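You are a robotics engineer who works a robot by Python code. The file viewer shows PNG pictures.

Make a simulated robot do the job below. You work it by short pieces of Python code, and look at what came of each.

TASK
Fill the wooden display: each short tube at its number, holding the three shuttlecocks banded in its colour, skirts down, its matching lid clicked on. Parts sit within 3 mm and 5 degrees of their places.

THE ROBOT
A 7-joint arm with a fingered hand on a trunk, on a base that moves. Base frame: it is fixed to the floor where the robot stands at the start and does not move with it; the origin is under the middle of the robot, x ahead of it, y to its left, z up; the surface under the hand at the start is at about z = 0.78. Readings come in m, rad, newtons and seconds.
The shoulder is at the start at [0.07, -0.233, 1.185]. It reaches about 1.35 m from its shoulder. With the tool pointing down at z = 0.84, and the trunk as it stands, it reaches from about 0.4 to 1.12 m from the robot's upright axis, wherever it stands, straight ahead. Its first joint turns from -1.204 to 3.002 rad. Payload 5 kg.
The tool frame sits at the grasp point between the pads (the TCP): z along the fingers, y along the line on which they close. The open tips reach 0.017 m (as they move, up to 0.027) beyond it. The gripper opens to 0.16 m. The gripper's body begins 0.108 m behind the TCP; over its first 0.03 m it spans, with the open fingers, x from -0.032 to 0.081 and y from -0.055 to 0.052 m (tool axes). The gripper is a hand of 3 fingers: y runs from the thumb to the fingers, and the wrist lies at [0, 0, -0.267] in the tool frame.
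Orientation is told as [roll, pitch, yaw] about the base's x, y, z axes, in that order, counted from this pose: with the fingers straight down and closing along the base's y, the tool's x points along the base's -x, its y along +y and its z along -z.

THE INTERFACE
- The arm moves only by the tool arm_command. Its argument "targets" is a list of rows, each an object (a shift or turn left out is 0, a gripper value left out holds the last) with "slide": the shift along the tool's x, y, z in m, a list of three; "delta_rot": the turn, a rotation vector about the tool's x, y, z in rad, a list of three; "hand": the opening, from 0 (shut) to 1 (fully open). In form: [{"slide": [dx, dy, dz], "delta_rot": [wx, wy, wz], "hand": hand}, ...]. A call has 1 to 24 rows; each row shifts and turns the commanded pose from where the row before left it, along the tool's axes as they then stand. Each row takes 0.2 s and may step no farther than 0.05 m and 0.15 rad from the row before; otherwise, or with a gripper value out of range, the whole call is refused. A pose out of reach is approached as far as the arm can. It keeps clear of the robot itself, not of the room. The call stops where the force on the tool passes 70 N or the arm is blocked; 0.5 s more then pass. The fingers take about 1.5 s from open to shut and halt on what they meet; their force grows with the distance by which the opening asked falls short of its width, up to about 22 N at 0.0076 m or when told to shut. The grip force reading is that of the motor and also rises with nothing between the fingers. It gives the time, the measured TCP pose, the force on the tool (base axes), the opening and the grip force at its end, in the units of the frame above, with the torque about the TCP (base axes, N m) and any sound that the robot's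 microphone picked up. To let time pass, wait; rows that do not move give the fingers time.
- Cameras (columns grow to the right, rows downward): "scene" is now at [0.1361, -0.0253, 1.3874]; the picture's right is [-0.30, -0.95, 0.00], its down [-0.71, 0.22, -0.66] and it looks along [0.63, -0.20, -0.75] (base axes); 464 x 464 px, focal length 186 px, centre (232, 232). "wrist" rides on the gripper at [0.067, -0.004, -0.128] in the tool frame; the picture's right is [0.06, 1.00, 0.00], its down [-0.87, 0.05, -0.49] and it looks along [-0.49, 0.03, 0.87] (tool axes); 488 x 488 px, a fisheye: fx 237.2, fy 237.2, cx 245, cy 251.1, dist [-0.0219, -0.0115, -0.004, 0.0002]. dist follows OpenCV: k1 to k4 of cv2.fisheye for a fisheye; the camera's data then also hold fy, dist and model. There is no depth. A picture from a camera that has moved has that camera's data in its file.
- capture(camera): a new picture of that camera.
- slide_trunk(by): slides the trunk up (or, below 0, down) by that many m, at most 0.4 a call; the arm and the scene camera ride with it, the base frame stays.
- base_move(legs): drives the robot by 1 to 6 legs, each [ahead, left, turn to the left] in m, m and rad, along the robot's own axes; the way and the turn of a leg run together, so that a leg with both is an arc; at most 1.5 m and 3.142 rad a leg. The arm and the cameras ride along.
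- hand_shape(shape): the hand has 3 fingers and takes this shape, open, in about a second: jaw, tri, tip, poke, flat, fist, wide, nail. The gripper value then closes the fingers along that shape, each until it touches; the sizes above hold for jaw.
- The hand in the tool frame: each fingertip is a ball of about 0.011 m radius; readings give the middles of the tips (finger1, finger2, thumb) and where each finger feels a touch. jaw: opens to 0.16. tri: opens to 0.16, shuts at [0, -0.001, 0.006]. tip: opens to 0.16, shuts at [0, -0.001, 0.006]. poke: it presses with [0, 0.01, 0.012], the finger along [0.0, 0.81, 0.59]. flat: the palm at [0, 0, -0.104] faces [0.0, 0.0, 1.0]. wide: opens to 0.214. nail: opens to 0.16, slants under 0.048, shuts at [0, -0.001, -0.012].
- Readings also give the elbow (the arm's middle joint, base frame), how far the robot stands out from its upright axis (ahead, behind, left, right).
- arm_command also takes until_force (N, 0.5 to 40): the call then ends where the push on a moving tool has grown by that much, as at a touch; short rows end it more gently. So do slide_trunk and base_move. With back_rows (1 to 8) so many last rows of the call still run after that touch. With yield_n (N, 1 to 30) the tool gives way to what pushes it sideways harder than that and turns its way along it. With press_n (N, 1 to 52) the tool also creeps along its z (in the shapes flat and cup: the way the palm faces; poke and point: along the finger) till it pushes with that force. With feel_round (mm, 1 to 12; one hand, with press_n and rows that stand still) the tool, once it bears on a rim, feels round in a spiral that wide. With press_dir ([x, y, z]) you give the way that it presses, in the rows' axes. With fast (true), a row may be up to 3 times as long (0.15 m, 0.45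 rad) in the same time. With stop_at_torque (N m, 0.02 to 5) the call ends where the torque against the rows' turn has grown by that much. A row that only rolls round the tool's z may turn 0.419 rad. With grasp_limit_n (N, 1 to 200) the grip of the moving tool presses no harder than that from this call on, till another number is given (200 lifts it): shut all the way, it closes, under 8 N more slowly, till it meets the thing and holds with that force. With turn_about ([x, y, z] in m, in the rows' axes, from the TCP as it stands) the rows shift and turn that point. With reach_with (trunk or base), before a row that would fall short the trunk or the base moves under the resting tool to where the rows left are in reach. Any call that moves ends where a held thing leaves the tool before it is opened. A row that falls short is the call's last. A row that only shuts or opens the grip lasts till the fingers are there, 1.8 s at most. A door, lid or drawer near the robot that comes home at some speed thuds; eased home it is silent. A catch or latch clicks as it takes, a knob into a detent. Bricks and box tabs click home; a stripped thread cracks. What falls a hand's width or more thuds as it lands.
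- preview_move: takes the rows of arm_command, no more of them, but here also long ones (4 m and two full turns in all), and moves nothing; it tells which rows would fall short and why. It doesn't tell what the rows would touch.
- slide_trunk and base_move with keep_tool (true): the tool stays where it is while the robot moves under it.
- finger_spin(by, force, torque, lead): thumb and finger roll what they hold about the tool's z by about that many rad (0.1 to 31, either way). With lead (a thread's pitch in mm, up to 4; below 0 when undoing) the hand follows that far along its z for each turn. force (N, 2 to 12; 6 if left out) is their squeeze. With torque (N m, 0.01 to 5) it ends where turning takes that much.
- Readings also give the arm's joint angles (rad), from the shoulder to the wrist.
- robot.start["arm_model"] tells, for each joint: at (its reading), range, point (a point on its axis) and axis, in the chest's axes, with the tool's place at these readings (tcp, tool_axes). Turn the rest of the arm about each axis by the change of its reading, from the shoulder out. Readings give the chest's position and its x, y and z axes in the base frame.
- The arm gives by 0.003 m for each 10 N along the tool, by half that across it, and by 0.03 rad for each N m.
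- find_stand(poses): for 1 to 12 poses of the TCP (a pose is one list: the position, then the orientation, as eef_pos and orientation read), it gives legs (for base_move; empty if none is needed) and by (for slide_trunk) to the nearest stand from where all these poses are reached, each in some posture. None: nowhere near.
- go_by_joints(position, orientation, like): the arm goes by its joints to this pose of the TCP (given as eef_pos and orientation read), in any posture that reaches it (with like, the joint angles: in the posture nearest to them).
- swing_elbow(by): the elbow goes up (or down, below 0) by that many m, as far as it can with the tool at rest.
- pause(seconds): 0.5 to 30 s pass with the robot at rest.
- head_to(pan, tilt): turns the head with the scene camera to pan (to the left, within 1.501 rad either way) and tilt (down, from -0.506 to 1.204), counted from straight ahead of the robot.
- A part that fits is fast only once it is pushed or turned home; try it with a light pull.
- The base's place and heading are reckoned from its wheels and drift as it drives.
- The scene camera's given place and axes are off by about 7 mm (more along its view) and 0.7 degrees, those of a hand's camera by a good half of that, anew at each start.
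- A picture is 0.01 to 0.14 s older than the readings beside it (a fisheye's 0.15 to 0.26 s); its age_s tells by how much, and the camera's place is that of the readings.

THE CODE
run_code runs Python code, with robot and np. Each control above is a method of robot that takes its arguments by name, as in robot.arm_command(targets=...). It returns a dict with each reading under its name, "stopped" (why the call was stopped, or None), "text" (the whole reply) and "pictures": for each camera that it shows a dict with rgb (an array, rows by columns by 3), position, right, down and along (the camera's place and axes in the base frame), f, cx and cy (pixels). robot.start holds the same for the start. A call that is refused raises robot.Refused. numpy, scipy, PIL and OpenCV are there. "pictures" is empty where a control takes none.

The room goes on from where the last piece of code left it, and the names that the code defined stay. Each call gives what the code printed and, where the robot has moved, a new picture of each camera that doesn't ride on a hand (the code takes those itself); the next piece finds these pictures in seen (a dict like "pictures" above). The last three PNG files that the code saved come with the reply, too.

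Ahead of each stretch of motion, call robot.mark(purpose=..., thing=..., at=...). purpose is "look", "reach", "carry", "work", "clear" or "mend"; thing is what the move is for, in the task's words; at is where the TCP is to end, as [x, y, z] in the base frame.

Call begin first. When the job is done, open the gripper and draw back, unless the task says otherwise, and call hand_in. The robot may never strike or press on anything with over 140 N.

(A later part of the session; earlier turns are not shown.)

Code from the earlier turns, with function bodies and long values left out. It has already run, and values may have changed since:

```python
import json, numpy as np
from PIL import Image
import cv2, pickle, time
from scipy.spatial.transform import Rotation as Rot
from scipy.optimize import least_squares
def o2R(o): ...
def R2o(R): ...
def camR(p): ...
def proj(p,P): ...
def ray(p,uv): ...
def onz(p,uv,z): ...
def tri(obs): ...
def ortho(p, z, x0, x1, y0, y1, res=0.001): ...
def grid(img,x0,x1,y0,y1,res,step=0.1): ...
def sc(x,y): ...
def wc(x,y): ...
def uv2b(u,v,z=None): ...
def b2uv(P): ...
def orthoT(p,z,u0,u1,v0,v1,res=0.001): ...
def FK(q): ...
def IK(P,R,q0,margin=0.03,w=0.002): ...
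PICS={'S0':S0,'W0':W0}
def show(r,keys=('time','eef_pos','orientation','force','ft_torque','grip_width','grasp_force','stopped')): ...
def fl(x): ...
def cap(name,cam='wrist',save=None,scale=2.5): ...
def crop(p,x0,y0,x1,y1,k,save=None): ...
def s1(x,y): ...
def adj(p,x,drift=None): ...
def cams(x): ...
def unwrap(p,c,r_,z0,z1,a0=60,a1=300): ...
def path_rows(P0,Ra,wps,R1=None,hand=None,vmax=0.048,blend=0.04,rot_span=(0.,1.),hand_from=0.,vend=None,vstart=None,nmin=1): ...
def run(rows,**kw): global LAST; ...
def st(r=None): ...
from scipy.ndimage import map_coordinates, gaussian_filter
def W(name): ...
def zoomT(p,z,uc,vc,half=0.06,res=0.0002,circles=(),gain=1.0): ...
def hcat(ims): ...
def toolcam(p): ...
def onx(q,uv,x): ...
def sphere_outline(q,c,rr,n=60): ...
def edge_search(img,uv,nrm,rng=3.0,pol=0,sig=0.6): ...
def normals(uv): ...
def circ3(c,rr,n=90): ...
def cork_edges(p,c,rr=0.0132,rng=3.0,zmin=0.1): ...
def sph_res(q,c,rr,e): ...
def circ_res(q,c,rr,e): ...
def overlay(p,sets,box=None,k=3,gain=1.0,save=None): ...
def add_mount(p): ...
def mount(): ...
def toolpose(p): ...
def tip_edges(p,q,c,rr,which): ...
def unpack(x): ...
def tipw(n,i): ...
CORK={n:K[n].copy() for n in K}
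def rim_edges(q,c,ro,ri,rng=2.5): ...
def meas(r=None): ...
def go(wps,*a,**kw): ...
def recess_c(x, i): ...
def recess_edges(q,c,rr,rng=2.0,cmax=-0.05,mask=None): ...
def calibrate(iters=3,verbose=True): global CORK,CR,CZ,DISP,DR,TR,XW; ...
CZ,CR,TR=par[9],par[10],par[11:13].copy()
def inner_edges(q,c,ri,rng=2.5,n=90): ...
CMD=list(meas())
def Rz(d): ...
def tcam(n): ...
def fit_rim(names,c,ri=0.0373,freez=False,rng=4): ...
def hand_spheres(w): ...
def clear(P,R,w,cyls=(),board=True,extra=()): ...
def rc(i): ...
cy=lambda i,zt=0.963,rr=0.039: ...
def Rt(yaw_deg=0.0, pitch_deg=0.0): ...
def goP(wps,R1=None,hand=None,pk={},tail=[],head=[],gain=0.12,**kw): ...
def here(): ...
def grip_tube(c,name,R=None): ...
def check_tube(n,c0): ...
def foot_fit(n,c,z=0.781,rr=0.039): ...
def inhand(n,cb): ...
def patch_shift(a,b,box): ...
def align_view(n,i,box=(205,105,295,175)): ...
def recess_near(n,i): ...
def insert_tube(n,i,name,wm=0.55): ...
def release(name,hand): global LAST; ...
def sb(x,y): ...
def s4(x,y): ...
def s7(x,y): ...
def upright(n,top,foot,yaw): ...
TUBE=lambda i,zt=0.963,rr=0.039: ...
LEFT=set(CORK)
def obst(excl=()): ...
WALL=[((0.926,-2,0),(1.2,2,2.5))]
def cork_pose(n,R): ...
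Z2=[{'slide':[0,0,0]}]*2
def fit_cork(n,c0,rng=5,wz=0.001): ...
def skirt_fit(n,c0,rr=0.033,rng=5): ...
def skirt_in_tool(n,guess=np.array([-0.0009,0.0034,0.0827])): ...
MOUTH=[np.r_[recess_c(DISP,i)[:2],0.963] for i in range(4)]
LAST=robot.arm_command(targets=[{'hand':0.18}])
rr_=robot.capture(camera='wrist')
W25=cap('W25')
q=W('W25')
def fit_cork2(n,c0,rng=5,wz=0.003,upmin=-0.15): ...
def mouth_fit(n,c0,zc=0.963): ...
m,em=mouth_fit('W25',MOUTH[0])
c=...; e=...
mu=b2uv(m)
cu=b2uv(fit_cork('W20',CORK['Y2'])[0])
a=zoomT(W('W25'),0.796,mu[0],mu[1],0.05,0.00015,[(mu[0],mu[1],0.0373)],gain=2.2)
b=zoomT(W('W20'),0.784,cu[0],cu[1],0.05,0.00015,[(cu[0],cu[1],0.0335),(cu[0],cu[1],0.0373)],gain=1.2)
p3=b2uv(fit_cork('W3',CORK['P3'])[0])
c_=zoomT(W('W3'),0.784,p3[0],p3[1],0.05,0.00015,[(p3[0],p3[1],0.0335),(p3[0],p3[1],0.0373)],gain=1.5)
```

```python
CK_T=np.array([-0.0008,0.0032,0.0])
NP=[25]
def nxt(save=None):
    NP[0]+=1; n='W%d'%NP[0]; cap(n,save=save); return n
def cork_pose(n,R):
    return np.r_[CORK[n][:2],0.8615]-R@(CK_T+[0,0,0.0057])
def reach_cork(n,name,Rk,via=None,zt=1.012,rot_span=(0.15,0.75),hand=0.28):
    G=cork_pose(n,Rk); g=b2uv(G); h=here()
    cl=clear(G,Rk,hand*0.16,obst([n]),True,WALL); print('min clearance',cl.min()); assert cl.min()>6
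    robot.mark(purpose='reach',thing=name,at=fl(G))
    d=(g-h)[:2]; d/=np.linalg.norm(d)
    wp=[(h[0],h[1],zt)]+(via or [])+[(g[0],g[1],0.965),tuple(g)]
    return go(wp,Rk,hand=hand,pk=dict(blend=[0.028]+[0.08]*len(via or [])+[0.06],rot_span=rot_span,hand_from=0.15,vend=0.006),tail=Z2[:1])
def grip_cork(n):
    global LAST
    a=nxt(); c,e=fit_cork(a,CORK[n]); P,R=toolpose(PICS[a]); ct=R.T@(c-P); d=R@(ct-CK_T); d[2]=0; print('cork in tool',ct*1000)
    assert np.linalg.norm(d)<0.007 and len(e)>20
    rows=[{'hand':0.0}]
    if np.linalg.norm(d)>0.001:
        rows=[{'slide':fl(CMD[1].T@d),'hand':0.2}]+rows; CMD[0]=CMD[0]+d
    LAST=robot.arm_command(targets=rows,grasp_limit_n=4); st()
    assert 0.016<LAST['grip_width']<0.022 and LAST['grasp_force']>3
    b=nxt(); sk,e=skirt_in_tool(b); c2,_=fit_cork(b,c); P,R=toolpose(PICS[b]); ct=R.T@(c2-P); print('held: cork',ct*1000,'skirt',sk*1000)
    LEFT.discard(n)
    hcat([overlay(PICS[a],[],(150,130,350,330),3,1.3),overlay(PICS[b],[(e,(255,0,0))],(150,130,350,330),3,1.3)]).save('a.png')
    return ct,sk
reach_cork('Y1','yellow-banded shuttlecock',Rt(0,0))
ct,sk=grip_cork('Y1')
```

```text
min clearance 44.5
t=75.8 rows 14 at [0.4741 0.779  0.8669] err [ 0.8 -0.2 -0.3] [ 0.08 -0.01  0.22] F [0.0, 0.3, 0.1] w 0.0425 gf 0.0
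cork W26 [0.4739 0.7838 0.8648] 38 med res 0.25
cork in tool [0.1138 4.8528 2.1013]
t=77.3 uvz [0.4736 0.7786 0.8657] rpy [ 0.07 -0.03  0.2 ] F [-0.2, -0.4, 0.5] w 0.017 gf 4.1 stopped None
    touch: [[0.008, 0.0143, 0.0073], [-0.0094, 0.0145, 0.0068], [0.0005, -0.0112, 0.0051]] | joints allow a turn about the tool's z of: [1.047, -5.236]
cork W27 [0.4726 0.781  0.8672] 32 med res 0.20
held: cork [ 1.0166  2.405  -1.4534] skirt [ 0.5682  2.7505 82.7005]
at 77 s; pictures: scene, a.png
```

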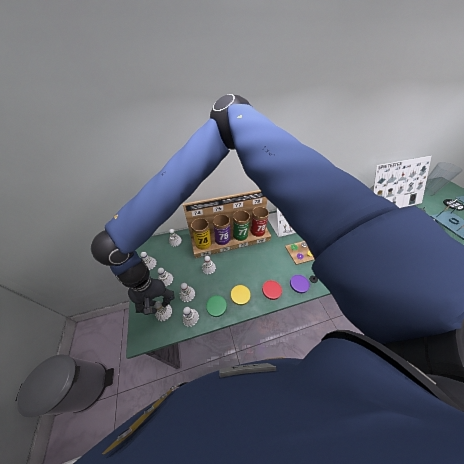

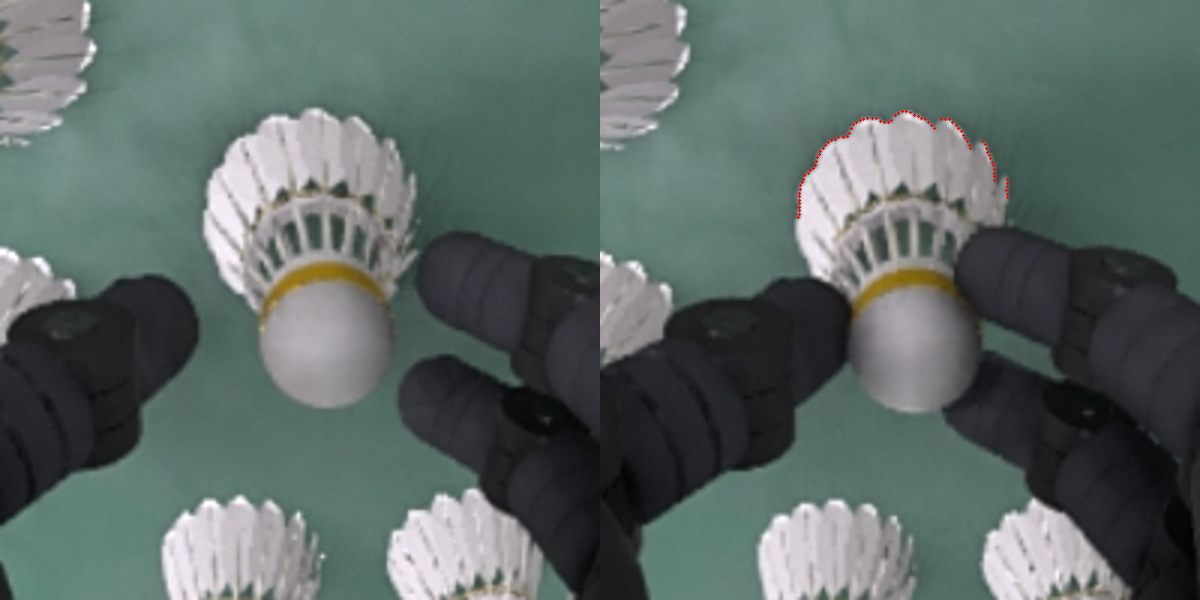

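```python
STACK={0:1,1:0,2:0,3:0}
def carry_cork(i,name,ct,sk,via=None,Rk=None,rot_span=(0.15,0.7),zl=1.0):
    Rk=Rt(0,0) if Rk is None else Rk
    ax=np.r_[(0.35*ct+0.65*sk)[:2],0]; Hh=np.r_[MOUTH[i][:2],1.062]-Rk@ax; hu=b2uv(Hh); h=here()
    robot.mark(purpose='carry',thing=name,at=fl(np.r_[Hh[:2],0.979]))
    wp=[(h[0],h[1],1.085)]+(via or [])+[(hu[0],hu[1],1.088),tuple(hu)]
    return go(wp,Rk,pk=dict(blend=[0.09]+[0.08]*len(via or [])+[0.024],vend=0.008,rot_span=rot_span),tail=Z2[:1],gain=0.08)
def drop_cork(i,name,zrel=0.979):
    global LAST
    a=nxt(); assert LAST['grip_width']>0.015
    sk,e=skirt_in_tool(a); P,R=toolpose(PICS[a]); c,_=fit_cork(a,P+R@(CK_T+[0,0,-0.001]),wz=0.0007)
    m,em=mouth_fit(a,MOUTH[i]); ax=0.3*c+0.7*(P+R@sk); d=np.r_[(m-ax)[:2],0]
    print('skirt',sk*1000,'cork',R.T@(c-P)*1000,'mouth',b2uv(m),len(em),'shift',b2uv(d)*1000); assert np.linalg.norm(d)<0.006 and len(em)>25
    Pc=CMD[0]+d
    goP([Pc-[0,0,0.006],np.r_[Pc[:2],zrel]],CMD[1],pk=dict(vmax=0.022,vstart=0.007,vend=0.005,blend=0.003),grasp_limit_n=1.5,gain=0.08)
    b=nxt()
    robot.mark(purpose='clear',thing=name,at=fl(CMD[0]+[0,0,0.03]))
    LAST=robot.arm_command(targets=[{'hand':0.18}]); st(); STACK[i]+=1
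    c1=nxt(); time.sleep(1.0); c2=nxt()
    hcat([overlay(PICS[k],[],(175,130,325,310),3,1.5) for k in (a,b,c1,c2)]).save('a.png')
    return c2
def check_stack(n,i,depth,wz=0.004):
    m,em=mouth_fit(n,MOUTH[i]); q=W(n); best=None
    for dd in np.arange(depth-0.02,depth+0.021,0.004):
        for du in(-0.004,0,0.004):
            for dv in (-0.004,0,0.004):
                c0=np.r_[m[:2],m[2]-dd]+uv2b(du,dv,0); uv=sphere_outline(q,c0,CR,48); nr=normals(uv); B=gaussian_filter(q['rgb'][...,2].astype(float),0.7)
                sc_=np.sum(np.clip(map_coordinates(B,(uv-1.5*nr).T[::-1],order=1)-map_coordinates(B,(uv+1.5*nr).T[::-1],order=1),-10,25)[nr[:,1]>-0.2])
                if best is None or sc_>best[0]: best=(sc_,c0)
    c,e=fit_cork2(n,best[1],rng=3,wz=wz,upmin=0.0); print('top cork off (u,v,z) mm',np.round(b2uv(c-m)*1000,1),len(e))
    overlay(PICS[n],[(e,(255,0,0)),(em,(0,255,0))],(180,150,320,300),5,1.6,'b.png'); return c-m
carry_cork(0,'yellow-banded shuttlecock',ct,sk)
n=drop_cork(0,'yellow-banded shuttlecock')
check_stack(n,0,0.055)
```

```text
t=80.7 rows 16 at [0.7572 0.5519 1.0617] err [ 0.5 -0.3 -0.3] [0.08 0.08 0.19] F [-0.2, 0.5, -1.0] w 0.0172 gf 4.3
    touch: [[0.0093, 0.0141, 0.0062], [-0.0092, 0.0136, 0.0068], [0.0002, -0.0109, 0.0047]]
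cork W28 [0.7574 0.5553 1.0628] 35 med res 0.35
skirt [ 0.6267  3.9342 82.7048] cork [-0.171   3.3511 -1.1256] mouth [0.7545 0.5537 0.9611] 87 shift [-2.2383 -2.032   0.    ]
t=82.7 rows 8 at [0.7553 0.5501 0.9783] err [ 0.8 -0.1 -0.7] [ 0.04 -0.01  0.12] F [0.2, 0.0, -0.2] w 0.0183 gf 1.4
    touch: [[0.0084, 0.0142, 0.0068], [-0.0096, 0.0146, 0.0058], [-0.0007, -0.0107, 0.0043]]
t=83.7 uvz [0.7553 0.5501 0.9786] rpy [0.05 0.03 0.13] F [0.8, 0.3, -0.7] w 0.0269 gf 0.0 stopped None
    mean force: [0.18, -0.03, -0.05] | joints allow a turn about the tool's z of: [1.745, -4.538]
top cork off (u,v,z) mm [  3.7   2.8 -65.5] 39
at 84 s; pictures: scene, a.png, b.png
```

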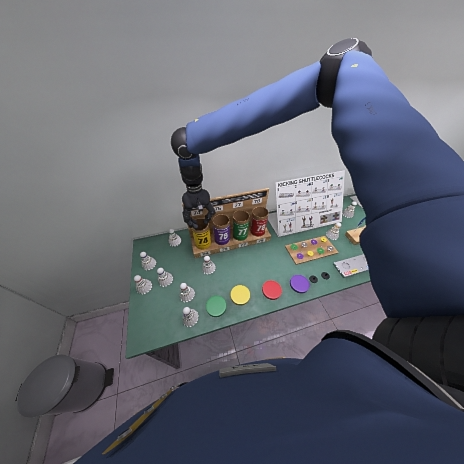

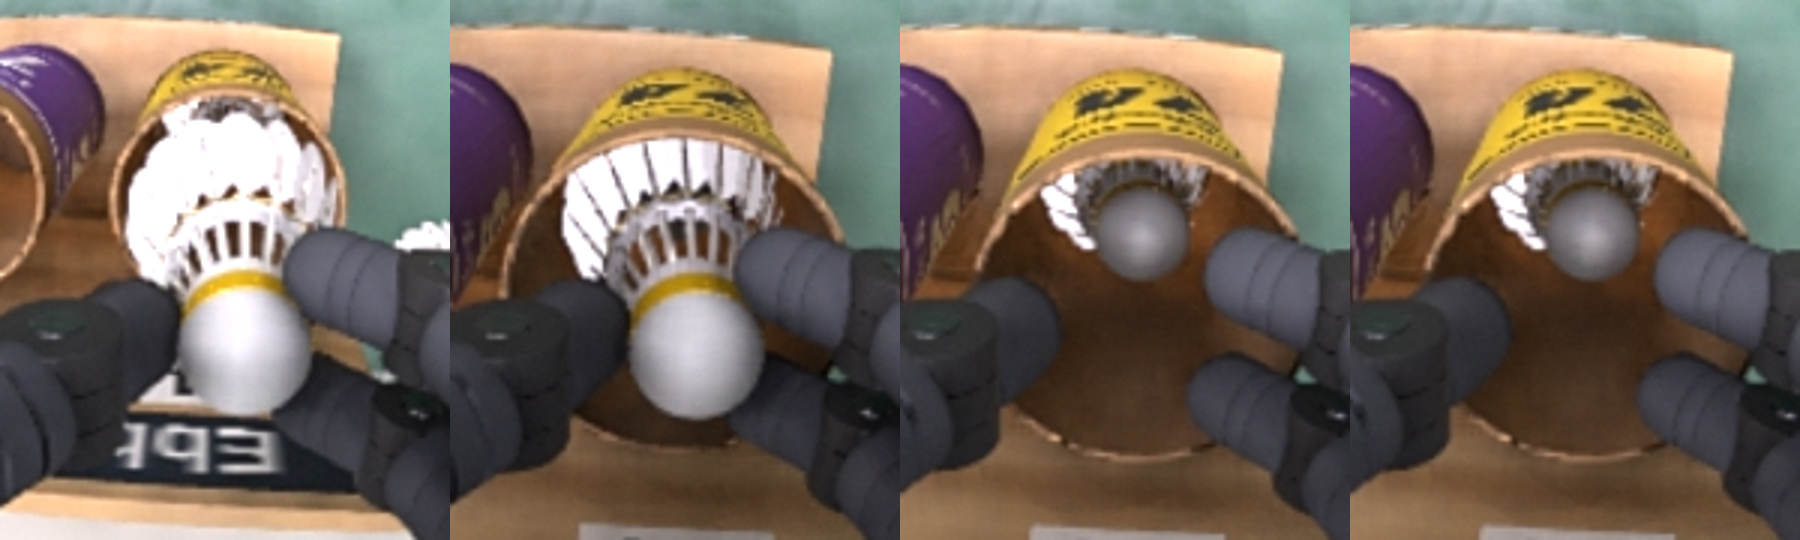

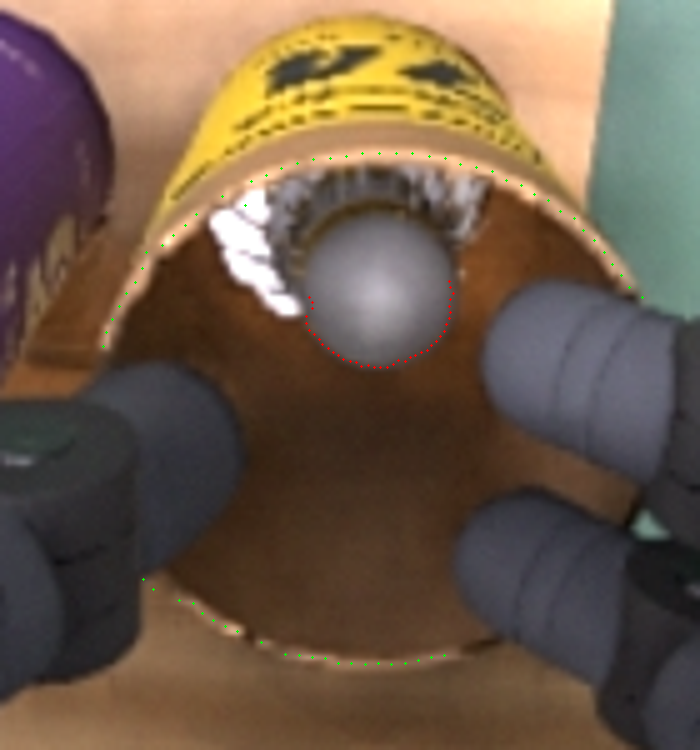

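```python
nm='purple-banded shuttlecock'
reach_cork('P3',nm,Rt(0,0))
ct,sk=grip_cork('P3')
Image.open('a.png').save('c.png')
carry_cork(1,nm,ct,sk)
n=drop_cork(1,nm)
check_stack(n,1,0.085,wz=0.0005)
```

```text
min clearance 78.7
t=86.7 rows 13 at [0.7347 0.8319 0.8669] err [ 0.4 -1.7 -0.3] [0.03 0.03 0.17] F [0.0, 0.4, -0.7] w 0.0437 gf 0.0
cork W32 [0.7339 0.8365 0.8661] 40 med res 0.15
cork in tool [0.7882 4.5948 0.7713]
t=88.4 uvz [0.7328 0.8335 0.867 ] rpy [0.03 0.14 0.15] F [-0.3, 0.2, 0.4] w 0.0177 gf 2.8 stopped None
    touch: [[0.0089, 0.0105, 0.0066], [-0.0113, 0.0135, 0.0063], [-0.0006, -0.0123, 0.0049]] | joints allow a turn about the tool's z of: [1.571, -4.887]
Traceback (most recent call last):
  File "code46", line 4, in <module>
    ct,sk=grip_cork('P3')
          ~~~~~~~~~^^^^^^
  File "code44", line 23, in grip_cork
    assert 0.016<LAST['grip_width']<0.022 and LAST['grasp_force']>3
           ^^^^^^^^^^^^^^^^^^^^^^^^^^^^^^^^^^^^^^^^^^^^^^^^^^^^^^^^
AssertionError
at 88 s; pictures: scene
```

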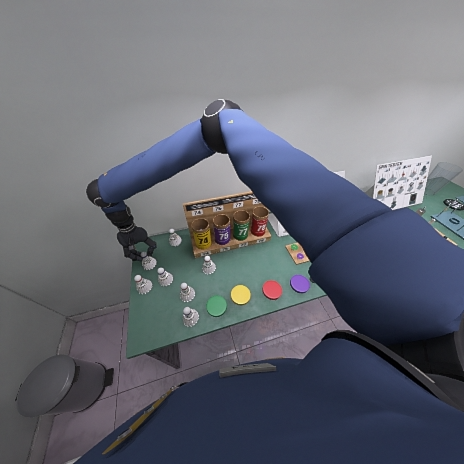

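```python
def held_cork(n,c):
    time.sleep(0.4)
    b=nxt(); sk,e=skirt_in_tool(b); c2,_=fit_cork(b,c); P,R=toolpose(PICS[b]); ct=R.T@(c2-P); print('held: cork',ct*1000,'skirt',sk*1000)
    LEFT.discard(n); overlay(PICS[b],[(e,(255,0,0))],(150,130,350,330),3,1.3,'c.png'); return ct,sk
def grip_cork(n):
    global LAST
    a=nxt(); c,e=fit_cork(a,CORK[n]); P,R=toolpose(PICS[a]); ct=R.T@(c-P); d=R@(ct-CK_T); d[2]=0; print('cork in tool',ct*1000)
    assert np.linalg.norm(d)<0.007 and len(e)>20
    rows=[{'hand':0.0}]
    if np.linalg.norm(d)>0.001:
        rows=[{'slide':fl(CMD[1].T@d),'hand':0.2}]+rows; CMD[0]=CMD[0]+d
    LAST=robot.arm_command(targets=rows,grasp_limit_n=4); st()
    assert 0.015<LAST['grip_width']<0.022 and LAST['grasp_force']>1.5
    return held_cork(n,c)
ct,sk=held_cork('P3',CORK['P3'])
```

```text
cork W33 [0.7345 0.8355 0.8667] 38 med res 0.20
held: cork [-1.6333  1.9834  0.3354] skirt [-1.0843  1.9515 82.7006]
at 88 s; pictures: c.png
```

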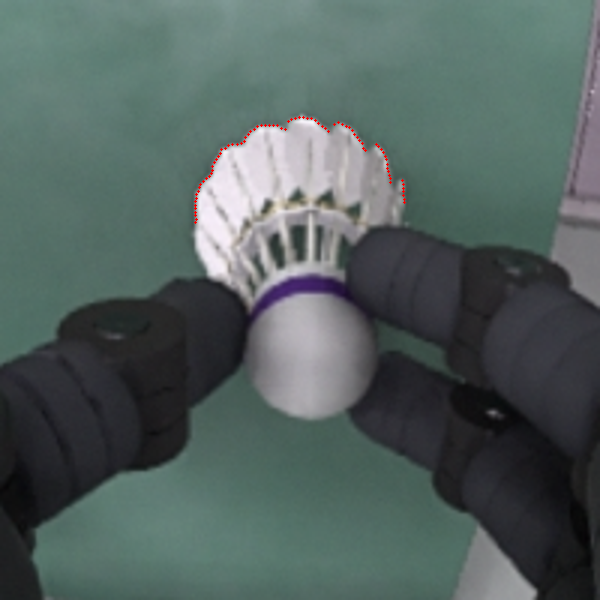

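```python
CK_T=np.array([-0.0002,0.0027,0.0])
carry_cork(1,nm,ct,sk)
n=drop_cork(1,nm)
check_stack(n,1,0.085,wz=0.0005)
```

```text
t=92.3 rows 16 at [0.7544 0.4496 1.0621] err [ 0.8 -1.1  0.1] [ 0.07 -0.04  0.16] F [0.5, -0.1, 0.0] w 0.0179 gf 3.8
    touch: [[0.0096, 0.0115, 0.0068], [-0.0111, 0.0126, 0.0072], [-0.0004, -0.0111, 0.0057]]
cork W34 [0.7559 0.4523 1.0631] 34 med res 0.28
skirt [ 0.194   0.5345 82.6979] cork [-1.4786  2.6954 -0.9532] mouth [0.7538 0.4521 0.9647] 88 shift [-0.9468  1.2351  0.    ]
t=94.1 rows 8 at [0.7532 0.4525 0.9769] err [ 0.4  0.7 -2.1] [-0.05  0.01  0.22] F [-0.1, 0.0, -0.4] w 0.0179 gf 1.4
    touch: [[0.009, 0.0103, 0.0073], [-0.0113, 0.0131, 0.0056], [-0.0004, -0.0123, 0.0041]]
t=95.1 uvz [0.7532 0.4526 0.9775] rpy [-0.   -0.06  0.24] F [-0.7, -0.2, 0.4] w 0.0276 gf 0.1 stopped None
    mean force: [-0.18, -0.07, -0.08] | joints allow a turn about the tool's z of: [1.745, -4.363]
top cork off (u,v,z) mm [  3.6  -4.1 -81. ] 39
at 95 s; pictures: scene, a.png, b.png
```

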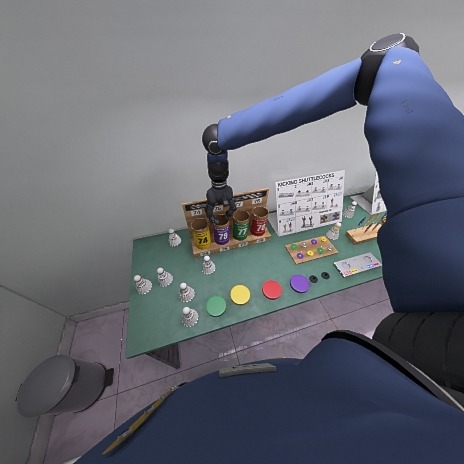

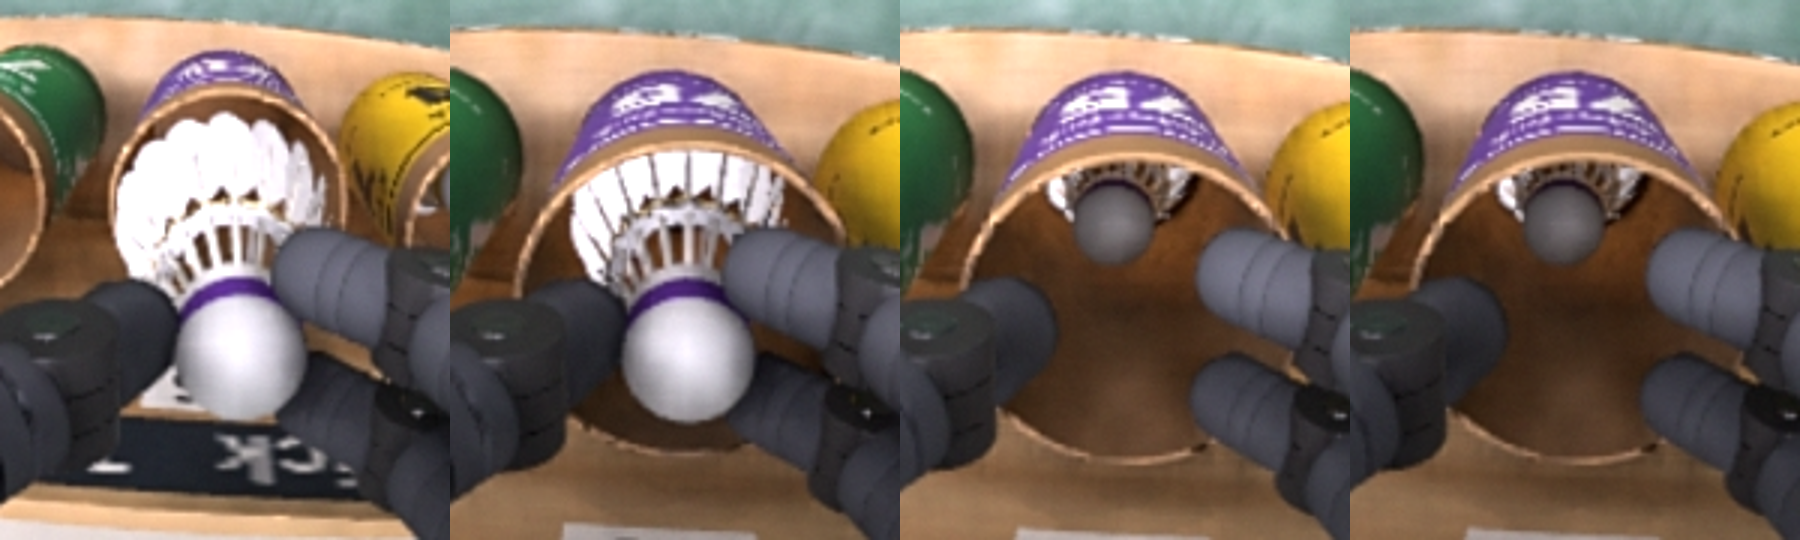

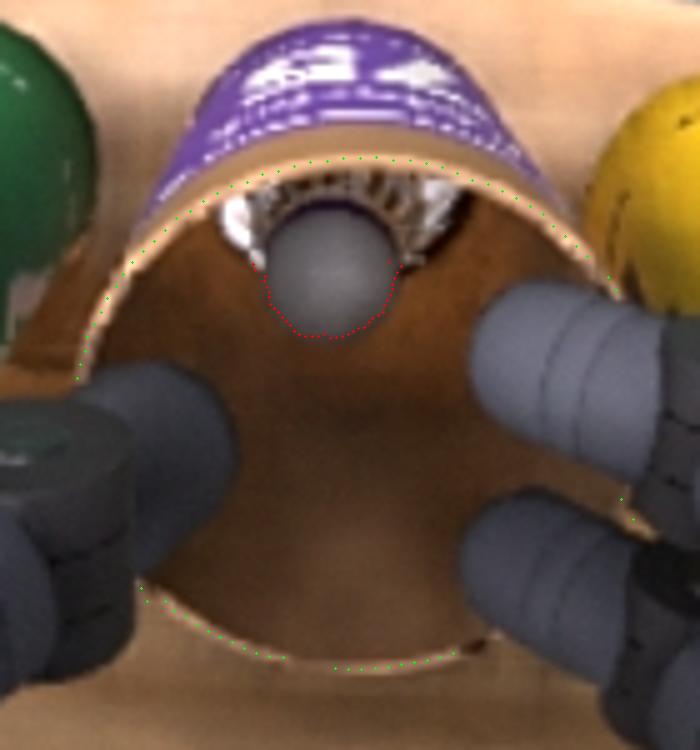

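```python
m,em=mouth_fit(n,MOUTH[1]); mu=b2uv(m); print(mu)
q=W(n)
a=zoomT(q,m[2]-0.171,mu[0],mu[1],0.055,0.00015,[(mu[0],mu[1],0.0373)],gain=2.2)
b=zoomT(q,m[2]-0.0857,mu[0],mu[1],0.055,0.00015,[(mu[0],mu[1],0.0137)],gain=2.2)
hcat([a,b]).save('d.png')
```

```text
[0.7539 0.4538 0.9657]
at 95 s; pictures: d.png
```

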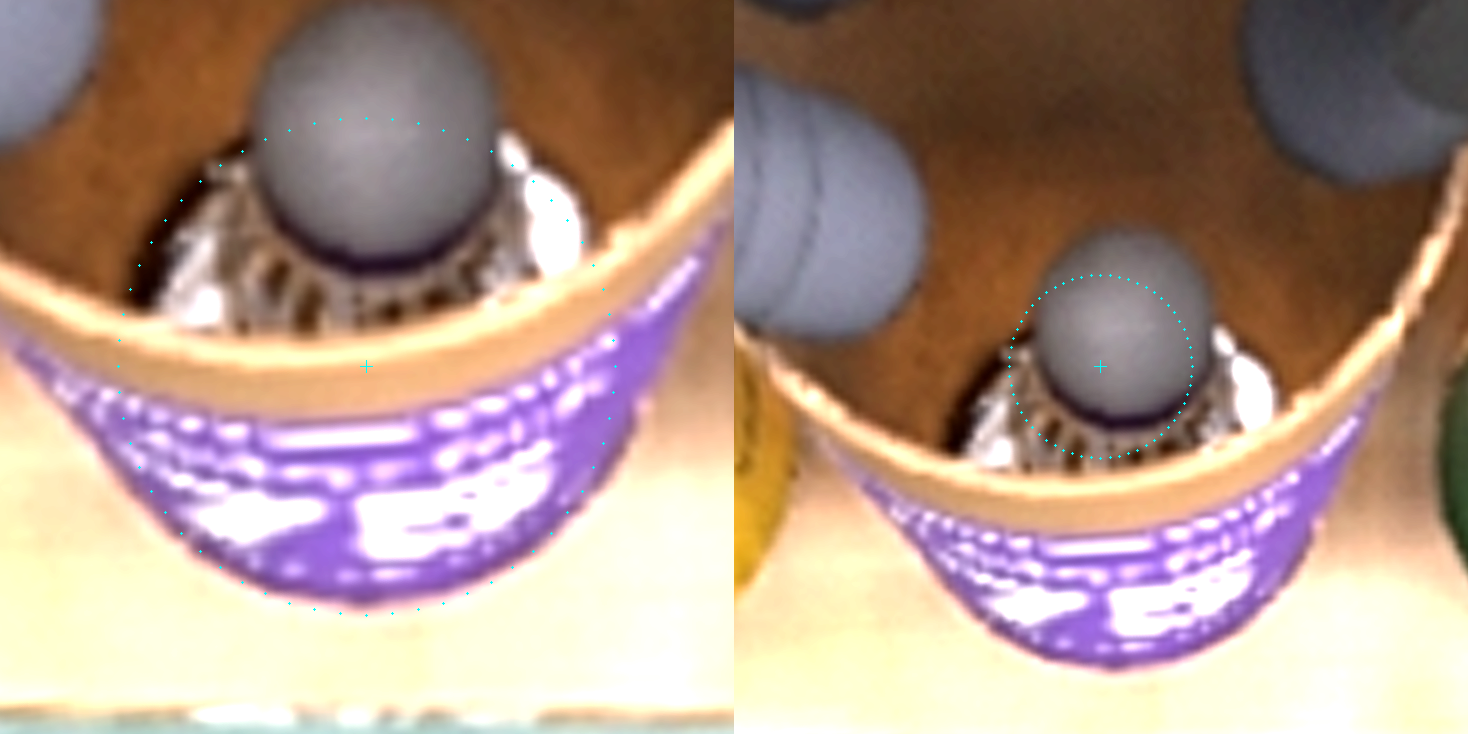

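```python
print(n,NP)
m1,_=mouth_fit('W31',MOUTH[0]); m2,_=mouth_fit('W34',MOUTH[0]); print(b2uv(m1),b2uv(m2))
c1,e1=fit_cork2('W31',m1+uv2b(0.0037,0.0028,-0.0655),rng=2,wz=0.004,upmin=0.0)
q1,q2=W('W31'),W('W34'); d1=c1-q1['position']; d1/=np.linalg.norm(d1)
sets=[]
for dz,col in((-0.065,(255,0,0)),(-0.055,(0,255,0)),(-0.045,(0,255,255))):
    X=q1['position']+d1*((m1[2]+dz-q1['position'][2])/d1[2]); print(dz,b2uv(X-m1)*1000); sets.append((sphere_outline(q2,X-m1+m2,CR,40),col))
hcat([overlay(PICS['W34'],sets,(290,140,390,240),8,1.6),overlay(PICS['W34'],[],(290,140,390,240),8,1.6)]).save('d.png')
def axis_fit(nm_):
    P,R=toolpose(PICS[nm_]); c,_=fit_cork(nm_,P+R@(CK_T+[0,0,-0.0005]),wz=0.003)
    s_,e=skirt_fit(nm_,c-[0,0,0.0833]); return c,s_,R.T@(c-P),R.T@(s_-c)
for k in('W20','W26','W32','W21','W22','W23','W27','W28','W29','W33','W34','W35'):
    c,s_,ct_,dt=axis_fit(k); print('   ',k,'cork',np.round(ct_*1000,1),'skirt-cork tool',np.round(dt[:2]*1000,2),'world uv',np.round(b2uv(s_-c)[:2]*1000,2))
```

```text
W37 [37]
[0.7552 0.5537 0.9663] [0.7546 0.5519 0.9674]
-0.065 [  3.4401   2.7115 -65.    ]
-0.055 [ -0.1209   2.0287 -55.    ]
-0.045 [ -3.6818   1.3459 -45.    ]
cork W20 [0.7278 0.7161 0.866 ] 39 med res 0.11
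    W20 cork [ 0.6  2.1 -0.5] skirt-cork tool [-0.03 -0.9 ] world uv [-0.13 -0.61]
cork W26 [0.4746 0.7839 0.8638] 38 med res 0.21
    W26 cork [-0.6  5.   3.1] skirt-cork tool [ 1.78 -0.45] world uv [-1.82 -0.35]
cork W32 [0.7341 0.8365 0.8659] 40 med res 0.15
    W32 cork [0.6 4.6 1. ] skirt-cork tool [-0.15 -0.27] world uv [ 0.09 -0.26]
cork W21 [0.7288 0.7173 0.8668] 40 med res 0.20
    W21 cork [-0.7  3.3 -1.1] skirt-cork tool [ 0.48 -2.45] world uv [-0.59 -2.11]
cork W22 [0.7563 0.5554 1.0623] 36 med res 0.53
    W22 cork [-0.9  3.1 -2.6] skirt-cork tool [ 0.82 -2.93] world uv [-1.04 -2.39]
cork W23 [0.7552 0.5562 0.9804] 40 med res 0.10
    W23 cork [ 0.9  3.2 -3.7] skirt-cork tool [-1.98 -3.  ] world uv [ 1.94 -2.66]
cork W27 [0.471  0.7808 0.8693] 30 med res 0.14
    W27 cork [ 2.5  2.2 -3.6] skirt-cork tool [-1.77 -0.1 ] world uv [1.81 0.  ]
cork W28 [0.7568 0.5552 1.0637] 35 med res 0.28
    W28 cork [ 0.4  3.3 -2. ] skirt-cork tool [0.14 0.08] world uv [-0.3   0.13]
cork W29 [0.7544 0.5537 0.9814] 40 med res 0.19
    W29 cork [ 0.9  3.6 -3.1] skirt-cork tool [-4.22 -4.35] world uv [ 4.2  -4.28]
cork W33 [0.7339 0.8353 0.8676] 36 med res 0.18
    W33 cork [-1.   1.9 -0.5] skirt-cork tool [-0.3  -0.53] world uv [ 0.1  -0.49]
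cork W34 [0.7563 0.4524 1.0625] 33 med res 0.30
    W34 cork [-1.9  2.8 -0.4] skirt-cork tool [ 1.79 -2.87] world uv [-1.78 -2.77]
cork W35 [0.7539 0.4546 0.979 ] 39 med res 0.11
    W35 cork [-0.8  2.1 -2.1] skirt-cork tool [ 0.83 -0.25] world uv [-0.8  -0.31]
at 95 s; pictures: d.png
```

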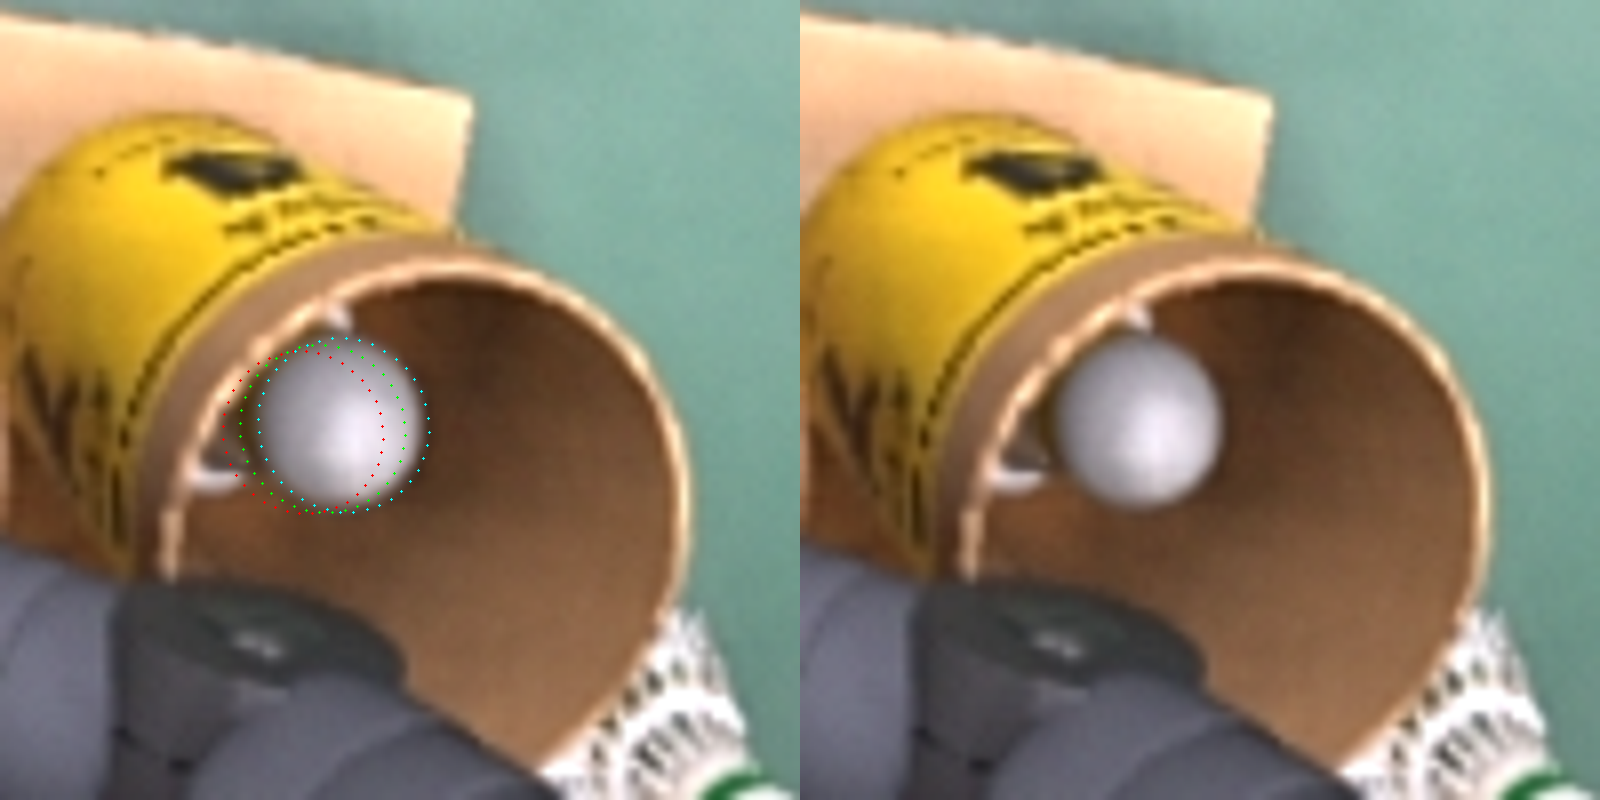

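```python
REF={}
def axis_pts(nm_,zt):
    P,R=toolpose(PICS[nm_]); c,_=fit_cork(nm_,P+R@(CK_T+[0,0,zt]),wz=0.0002)
    s_,e=skirt_fit(nm_,c-[0,0,0.0833]); return c,s_,P,R
def grip_cork(n):
    global LAST
    a=nxt(); c,e=fit_cork(a,CORK[n],wz=0.0007); P,R=toolpose(PICS[a]); ct=R.T@(c-P); d=R@(ct-CK_T); d[2]=0; print('cork in tool',ct*1000)
    assert np.linalg.norm(d)<0.007 and len(e)>20
    c,s_,P,R=axis_pts(a,ct[2]); REF['z']=ct[2]; REF['bias']=R.T@(s_-c+[0,0,0.0833]); print('upright bias',REF['bias']*1000)
    REF['bias']=0.6*REF['bias']+0.4*np.array([0.0002,-0.0005,0])
    rows=[{'hand':0.0}]
    if np.linalg.norm(d)>0.001:
        rows=[{'slide':fl(CMD[1].T@d),'hand':0.2}]+rows; CMD[0]=CMD[0]+d
    LAST=robot.arm_command(targets=rows,grasp_limit_n=2.5); st()
    assert 0.015<LAST['grip_width']<0.023 and 'touch' in LAST
    time.sleep(0.4); b=nxt(); c,s_,P,R=axis_pts(b,REF['z']); ct,sk=R.T@(c-P),R.T@(s_-P)-REF['bias']; print('held: cork',ct*1000,'skirt',sk*1000)
    LEFT.discard(n); hcat([overlay(PICS[k],[],(150,130,350,330),3,1.3) for k in(a,b)]).save('c.png'); return ct,sk
def drop_cork(i,name,zrel=0.979,off=(0,0)):
    global LAST
    a=nxt(); assert LAST['grip_width']>0.015
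    c,s_,P,R=axis_pts(a,REF['z']); s_=s_-R@REF['bias']
    m,em=mouth_fit(a,MOUTH[i]); d=np.r_[(m-c)[:2],0]+uv2b(off[0],off[1],0)
    ax=(c-s_)/np.linalg.norm(c-s_); rv=np.cross(ax,[0,0,1.])
    print('lean uv mm',b2uv(c-s_)[:2]*1000,'mouth',b2uv(m),len(em),'shift',b2uv(d)*1000); assert np.linalg.norm(d)<0.007 and len(em)>25 and np.linalg.norm(rv)<0.09
    Pc=CMD[0]+d; Rc=Rot.from_rotvec(0.9*rv).as_matrix()@CMD[1]
    goP([Pc-[0,0,0.006],np.r_[Pc[:2],zrel]],Rc,pk=dict(vmax=0.022,vstart=0.007,vend=0.005,blend=0.003,rot_span=(0,0.08)),gain=0.08)
    b=nxt()
    robot.mark(purpose='clear',thing=name,at=fl(CMD[0]+[0,0,0.03]))
    LAST=robot.arm_command(targets=[{'hand':0.18}]); st(); STACK[i]+=1
    c1=nxt(); time.sleep(1.0); c2=nxt()
    hcat([overlay(PICS[k],[],(175,130,325,310),3,1.5) for k in (a,b,c1,c2)]).save('a.png')
    return c2
def stack_view(n,i,depth,save='b.png'):
    m,em=mouth_fit(n,MOUTH[i]); q=W(n); c=m-[0,0,depth]
    overlay(PICS[n],[(sphere_outline(q,c,CR+0.0002,40),(0,255,255))],(200,160,300,270),8,1.8,save)
    rgb=q['rgb'].astype(float); img=((rgb[...,2]+3)/(rgb[...,0]+3)*100)[...,None]; xx=c.copy()
    for it in range(4):
        uv=sphere_outline(q,xx,CR,72); nr=normals(uv); e,mm=edge_search(img,uv,nr,7 if it==0 else 3,pol=-1); e=e[(nr[:,1]>0.2)&(mm>3)]
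        s_=least_squares(lambda x:sph_res(q,np.r_[x,c[2]],CR,e),xx[:2],loss='soft_l1',f_scale=0.3); xx[:2]=s_.x
    print('top cork off (u,v) mm at depth',depth,np.round(b2uv(xx-m)[:2]*1000,1),len(e),'res %.2f'%np.median(np.abs(s_.fun))); return xx-m
stack_view('W25',0,0.082); stack_view('W31',0,0.049); stack_view('W37',1,0.082)
reach_cork('P2',nm,Rt(0,0))
ct,sk=grip_cork('P2')
carry_cork(1,nm,ct,sk)
n=drop_cork(1,nm)
stack_view(n,1,0.049)
```

```text
top cork off (u,v) mm at depth 0.082 [ 0.6 -3.2] 32 res 0.13
top cork off (u,v) mm at depth 0.049 [-3.2  1.4] 30 res 0.10
top cork off (u,v) mm at depth 0.082 [ 4.7 -3.9] 32 res 0.15
min clearance 19.0
t=98.4 rows 14 at [0.6225 0.761  0.8673] err [-0.8 -1.   0.1] [-0.1  -0.01  0.23] F [-0.6, 0.6, -0.4] w 0.0422 gf 0.0
cork W38 [0.6229 0.7639 0.8665] 39 med res 0.11
cork in tool [-0.4223  2.8732  0.7844]
cork W38 [0.6229 0.7639 0.8665] 39 med res 0.12
upright bias [ 0.1168 -0.7334  0.001 ]
t=99.8 uvz [0.6226 0.7609 0.8672] rpy [-0.09 -0.05  0.23] F [0.4, 0.4, -0.5] w 0.0159 gf 2.8 stopped None
    mean force: [-0.03, -0.07, 0.12] | touch: [[0.0075, 0.0136, 0.0064], [-0.0087, 0.014, 0.007], [-0.0009, -0.011, 0.0045]] | joints allow a turn about the tool's z of: [1.396, -4.887]
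cork W39 [0.6239 0.7633 0.8664] 38 med res 0.21
held: cork [-1.3711  2.4014  0.7983] skirt [-1.2062  2.6476 84.0982]
t=103.3 rows 15 at [0.7547 0.4485 1.0616] err [ 1.1 -1.6 -0.4] [ 0.03 -0.02  0.19] F [-0.1, 0.1, -0.6] w 0.0161 gf 2.5
    touch: [[0.0086, 0.0133, 0.0068], [-0.0092, 0.0154, 0.0068], [-0.0011, -0.0119, 0.0054]]
cork W40 [0.758  0.4516 1.0608] 30 med res 0.72
lean uv mm [2.309  0.5806] mouth [0.7544 0.4523 0.9634] 92 shift [-3.6064  0.7366  0.    ]
t=105.3 rows 8 at [0.7504 0.4507 0.9796] err [0.3 0.  0.6] [0.09 0.01 0.17] F [-1.0, 0.7, 0.8] w 0.0161 gf 2.9
    touch: [[0.0079, 0.0126, 0.008], [-0.0093, 0.0153, 0.0073], [-0.0005, -0.0118, 0.0055]]
t=106.4 uvz [0.7504 0.4507 0.9796] rpy [ 0.46 -1.38  0.19] F [-1.0, 0.0, 0.1] w 0.0287 gf 0.0 stopped None
    mean force: [0.21, -0.08, 0.09] | joints allow a turn about the tool's z of: [1.745, -4.363]
top cork off (u,v) mm at depth 0.049 [-3.3 -0.3] 31 res 0.11
at 106 s; pictures: scene, c.png, a.png, b.png
```

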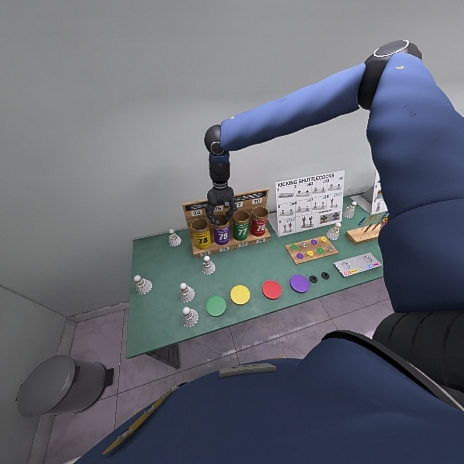

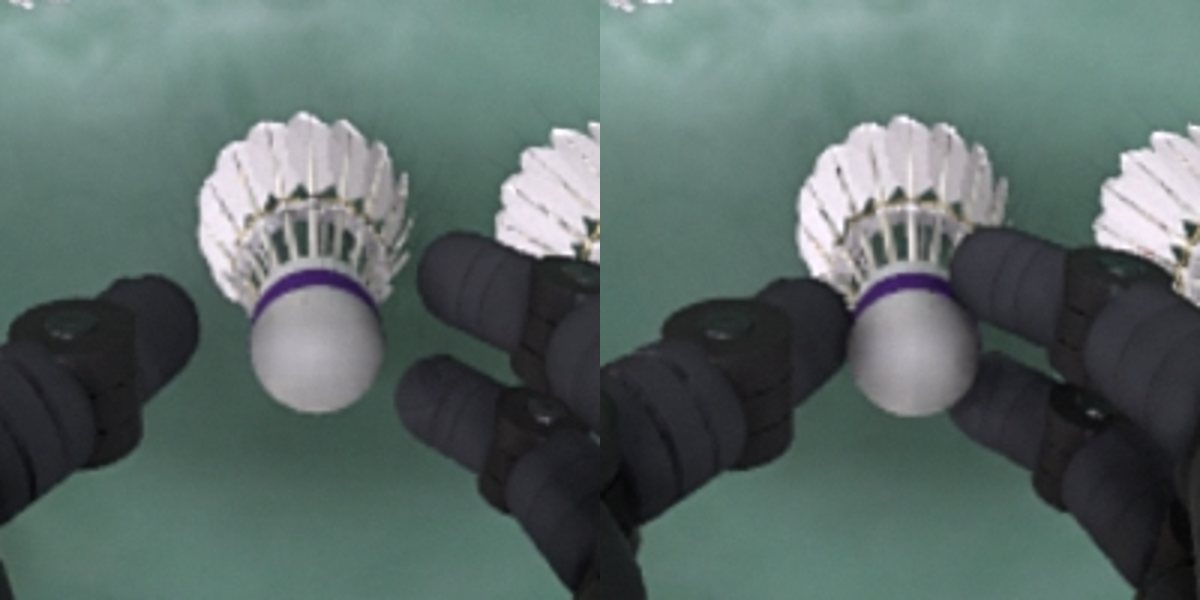

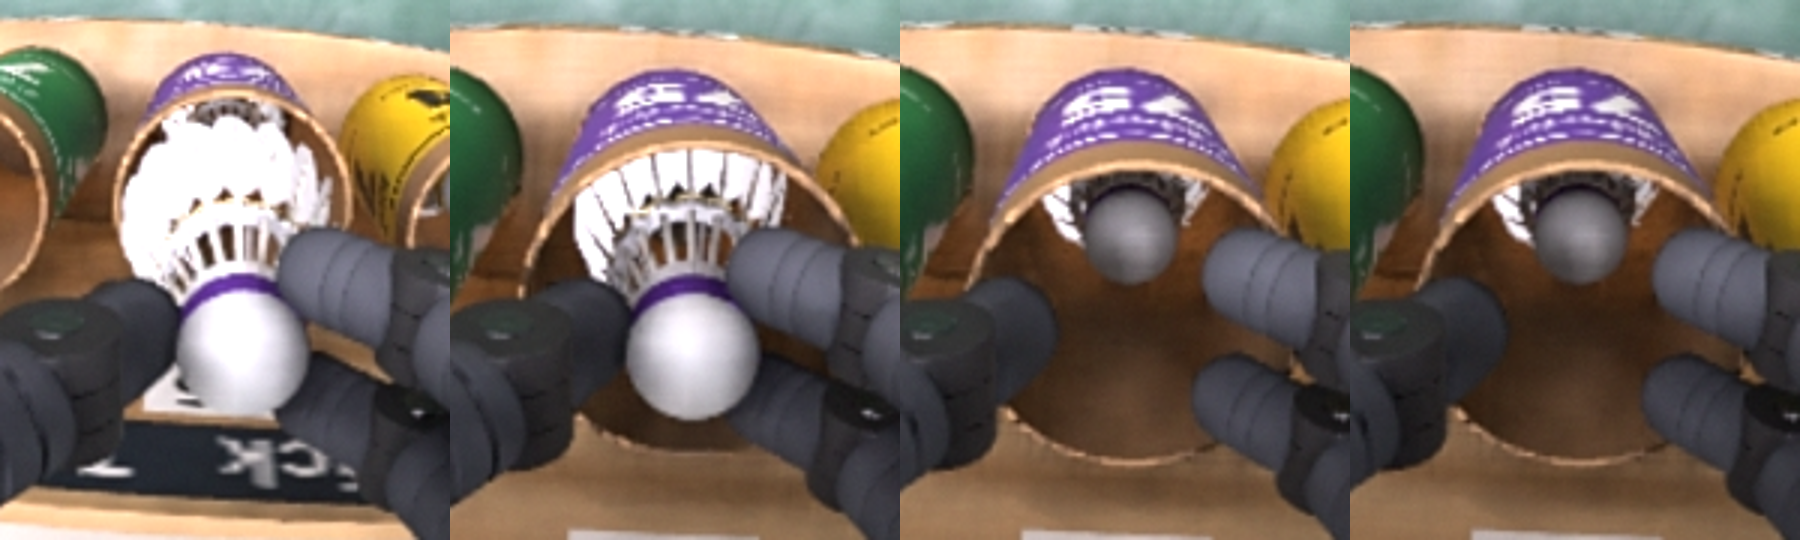

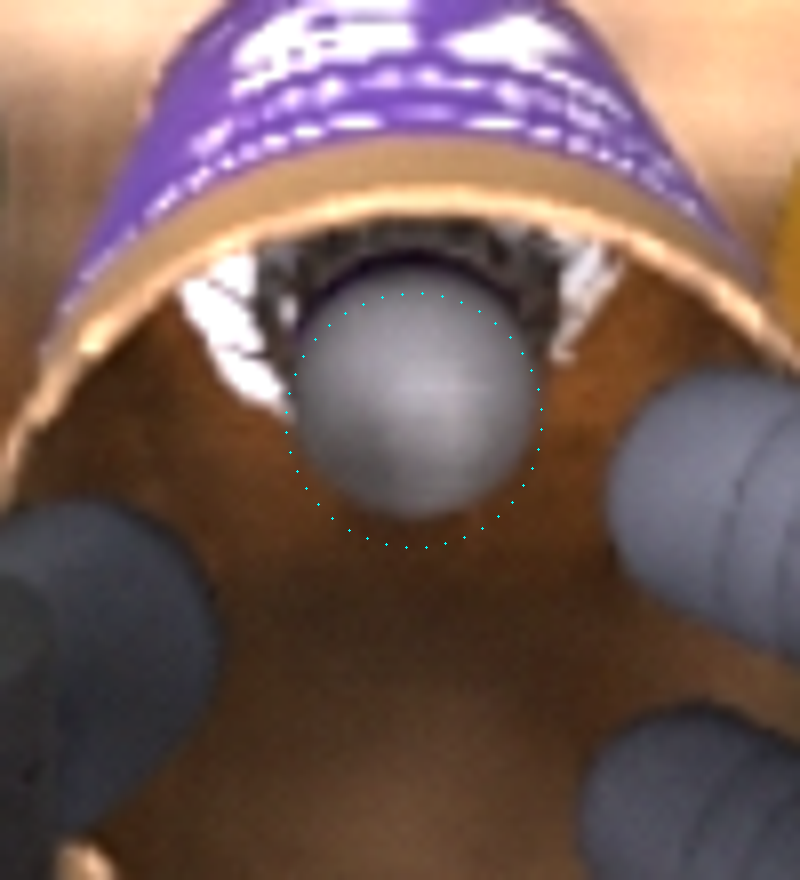

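```python
def sat(nm_):
    x=gaussian_filter(PICS[nm_]['rgb'].astype(np.float32),(0.5,0.5,0)); return ((x.max(-1)-x.min(-1))/(x.max(-1)+10)).astype(np.float32)
def band_shift(a,b,ca):
    uv=proj(W(a),ca); x0,y0=int(uv[0])-13,int(uv[1])-30; A=sat(a)[y0:y0+19,x0:x0+27]; B=sat(b)
    res=cv2.matchTemplate(B[y0-9:y0+28,x0-9:x0+36],A,cv2.TM_CCOEFF_NORMED); k=np.unravel_index(res.argmax(),res.shape)
    M=np.array([[1,0,x0+k[1]-9],[0,1,y0+k[0]-9]],np.float32)
    cc,M=cv2.findTransformECC(A,B,M,cv2.MOTION_TRANSLATION,(3,50,1e-5),None,1); return cc,M[:,2]-[x0,y0]
def held_axis(a,b,zt):
    """cork and skirt centres in the tool frame in picture b, from the upright reference picture a"""
    Pa,Ra=toolpose(PICS[a]); ca,_=fit_cork(a,Pa+Ra@(CK_T+[0,0,zt]),wz=0.0002); sa,_=skirt_fit(a,ca-[0,0,0.0833])
    bias=0.6*Ra.T@(sa-ca+[0,0,0.0833])+0.4*np.array([0.0002,-0.0005,0])
    cc,sh=band_shift(a,b,ca); tc=tcam(a); bp=Ra.T@(ca-Pa)+[0.0135,0,0.005]
    d=ray(tc,proj(tc,bp)+sh); bp2=tc['position']+d*(bp[2]-tc['position'][2])/d[2]
    ct=Ra.T@(ca-Pa)+(bp2-bp)
    P,R=toolpose(PICS[b]); s_,e=skirt_fit(b,P+R@ct-[0,0,0.0833]); sk=R.T@(s_-P)-bias
    return ct,sk,cc
_p=print
import contextlib,io
def quiet(f,*a,**k):
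    with contextlib.redirect_stdout(io.StringIO()): return f(*a,**k)
for a,bs,zt in(('W20',['W21','W22'],-0.001),('W26',['W27','W28'],0.0),('W32',['W33','W34'],0.0005),('W38',['W39','W40'],0.0008)):
    for b in bs:
        ct_,sk_,cc=quiet(held_axis,a,b,zt); print(a,b,'cork',np.round(ct_*1000,1),'skirt-cork',np.round((sk_-ct_)[:2]*1000,1),'cc %.2f'%cc)
```

```text
W20 W21 cork [-0.2  3.2 -1. ] skirt-cork [ 0.  -1.8] cc 1.00
W20 W22 cork [-0.3  3.4 -1. ] skirt-cork [-0.  -2.8] cc 0.99
W26 W27 cork [0.1 2.1 0.1] skirt-cork [0.  0.3] cc 1.00
W26 W28 cork [-0.3  3.3  0.1] skirt-cork [0.5 0.3] cc 0.99
W32 W33 cork [-1.5  1.7  0.5] skirt-cork [0.2 0. ] cc 0.99
W32 W34 cork [-2.   2.4  0.5] skirt-cork [ 1.9 -2.2] cc 0.99
W38 W39 cork [-1.3  2.3  0.8] skirt-cork [0.1 0.4] cc 1.00
W38 W40 cork [-1.5  3.1  0.8] skirt-cork [ 0.5 -0.6] cc 0.99
at 106 s; pictures: none, as the robot has not moved
```

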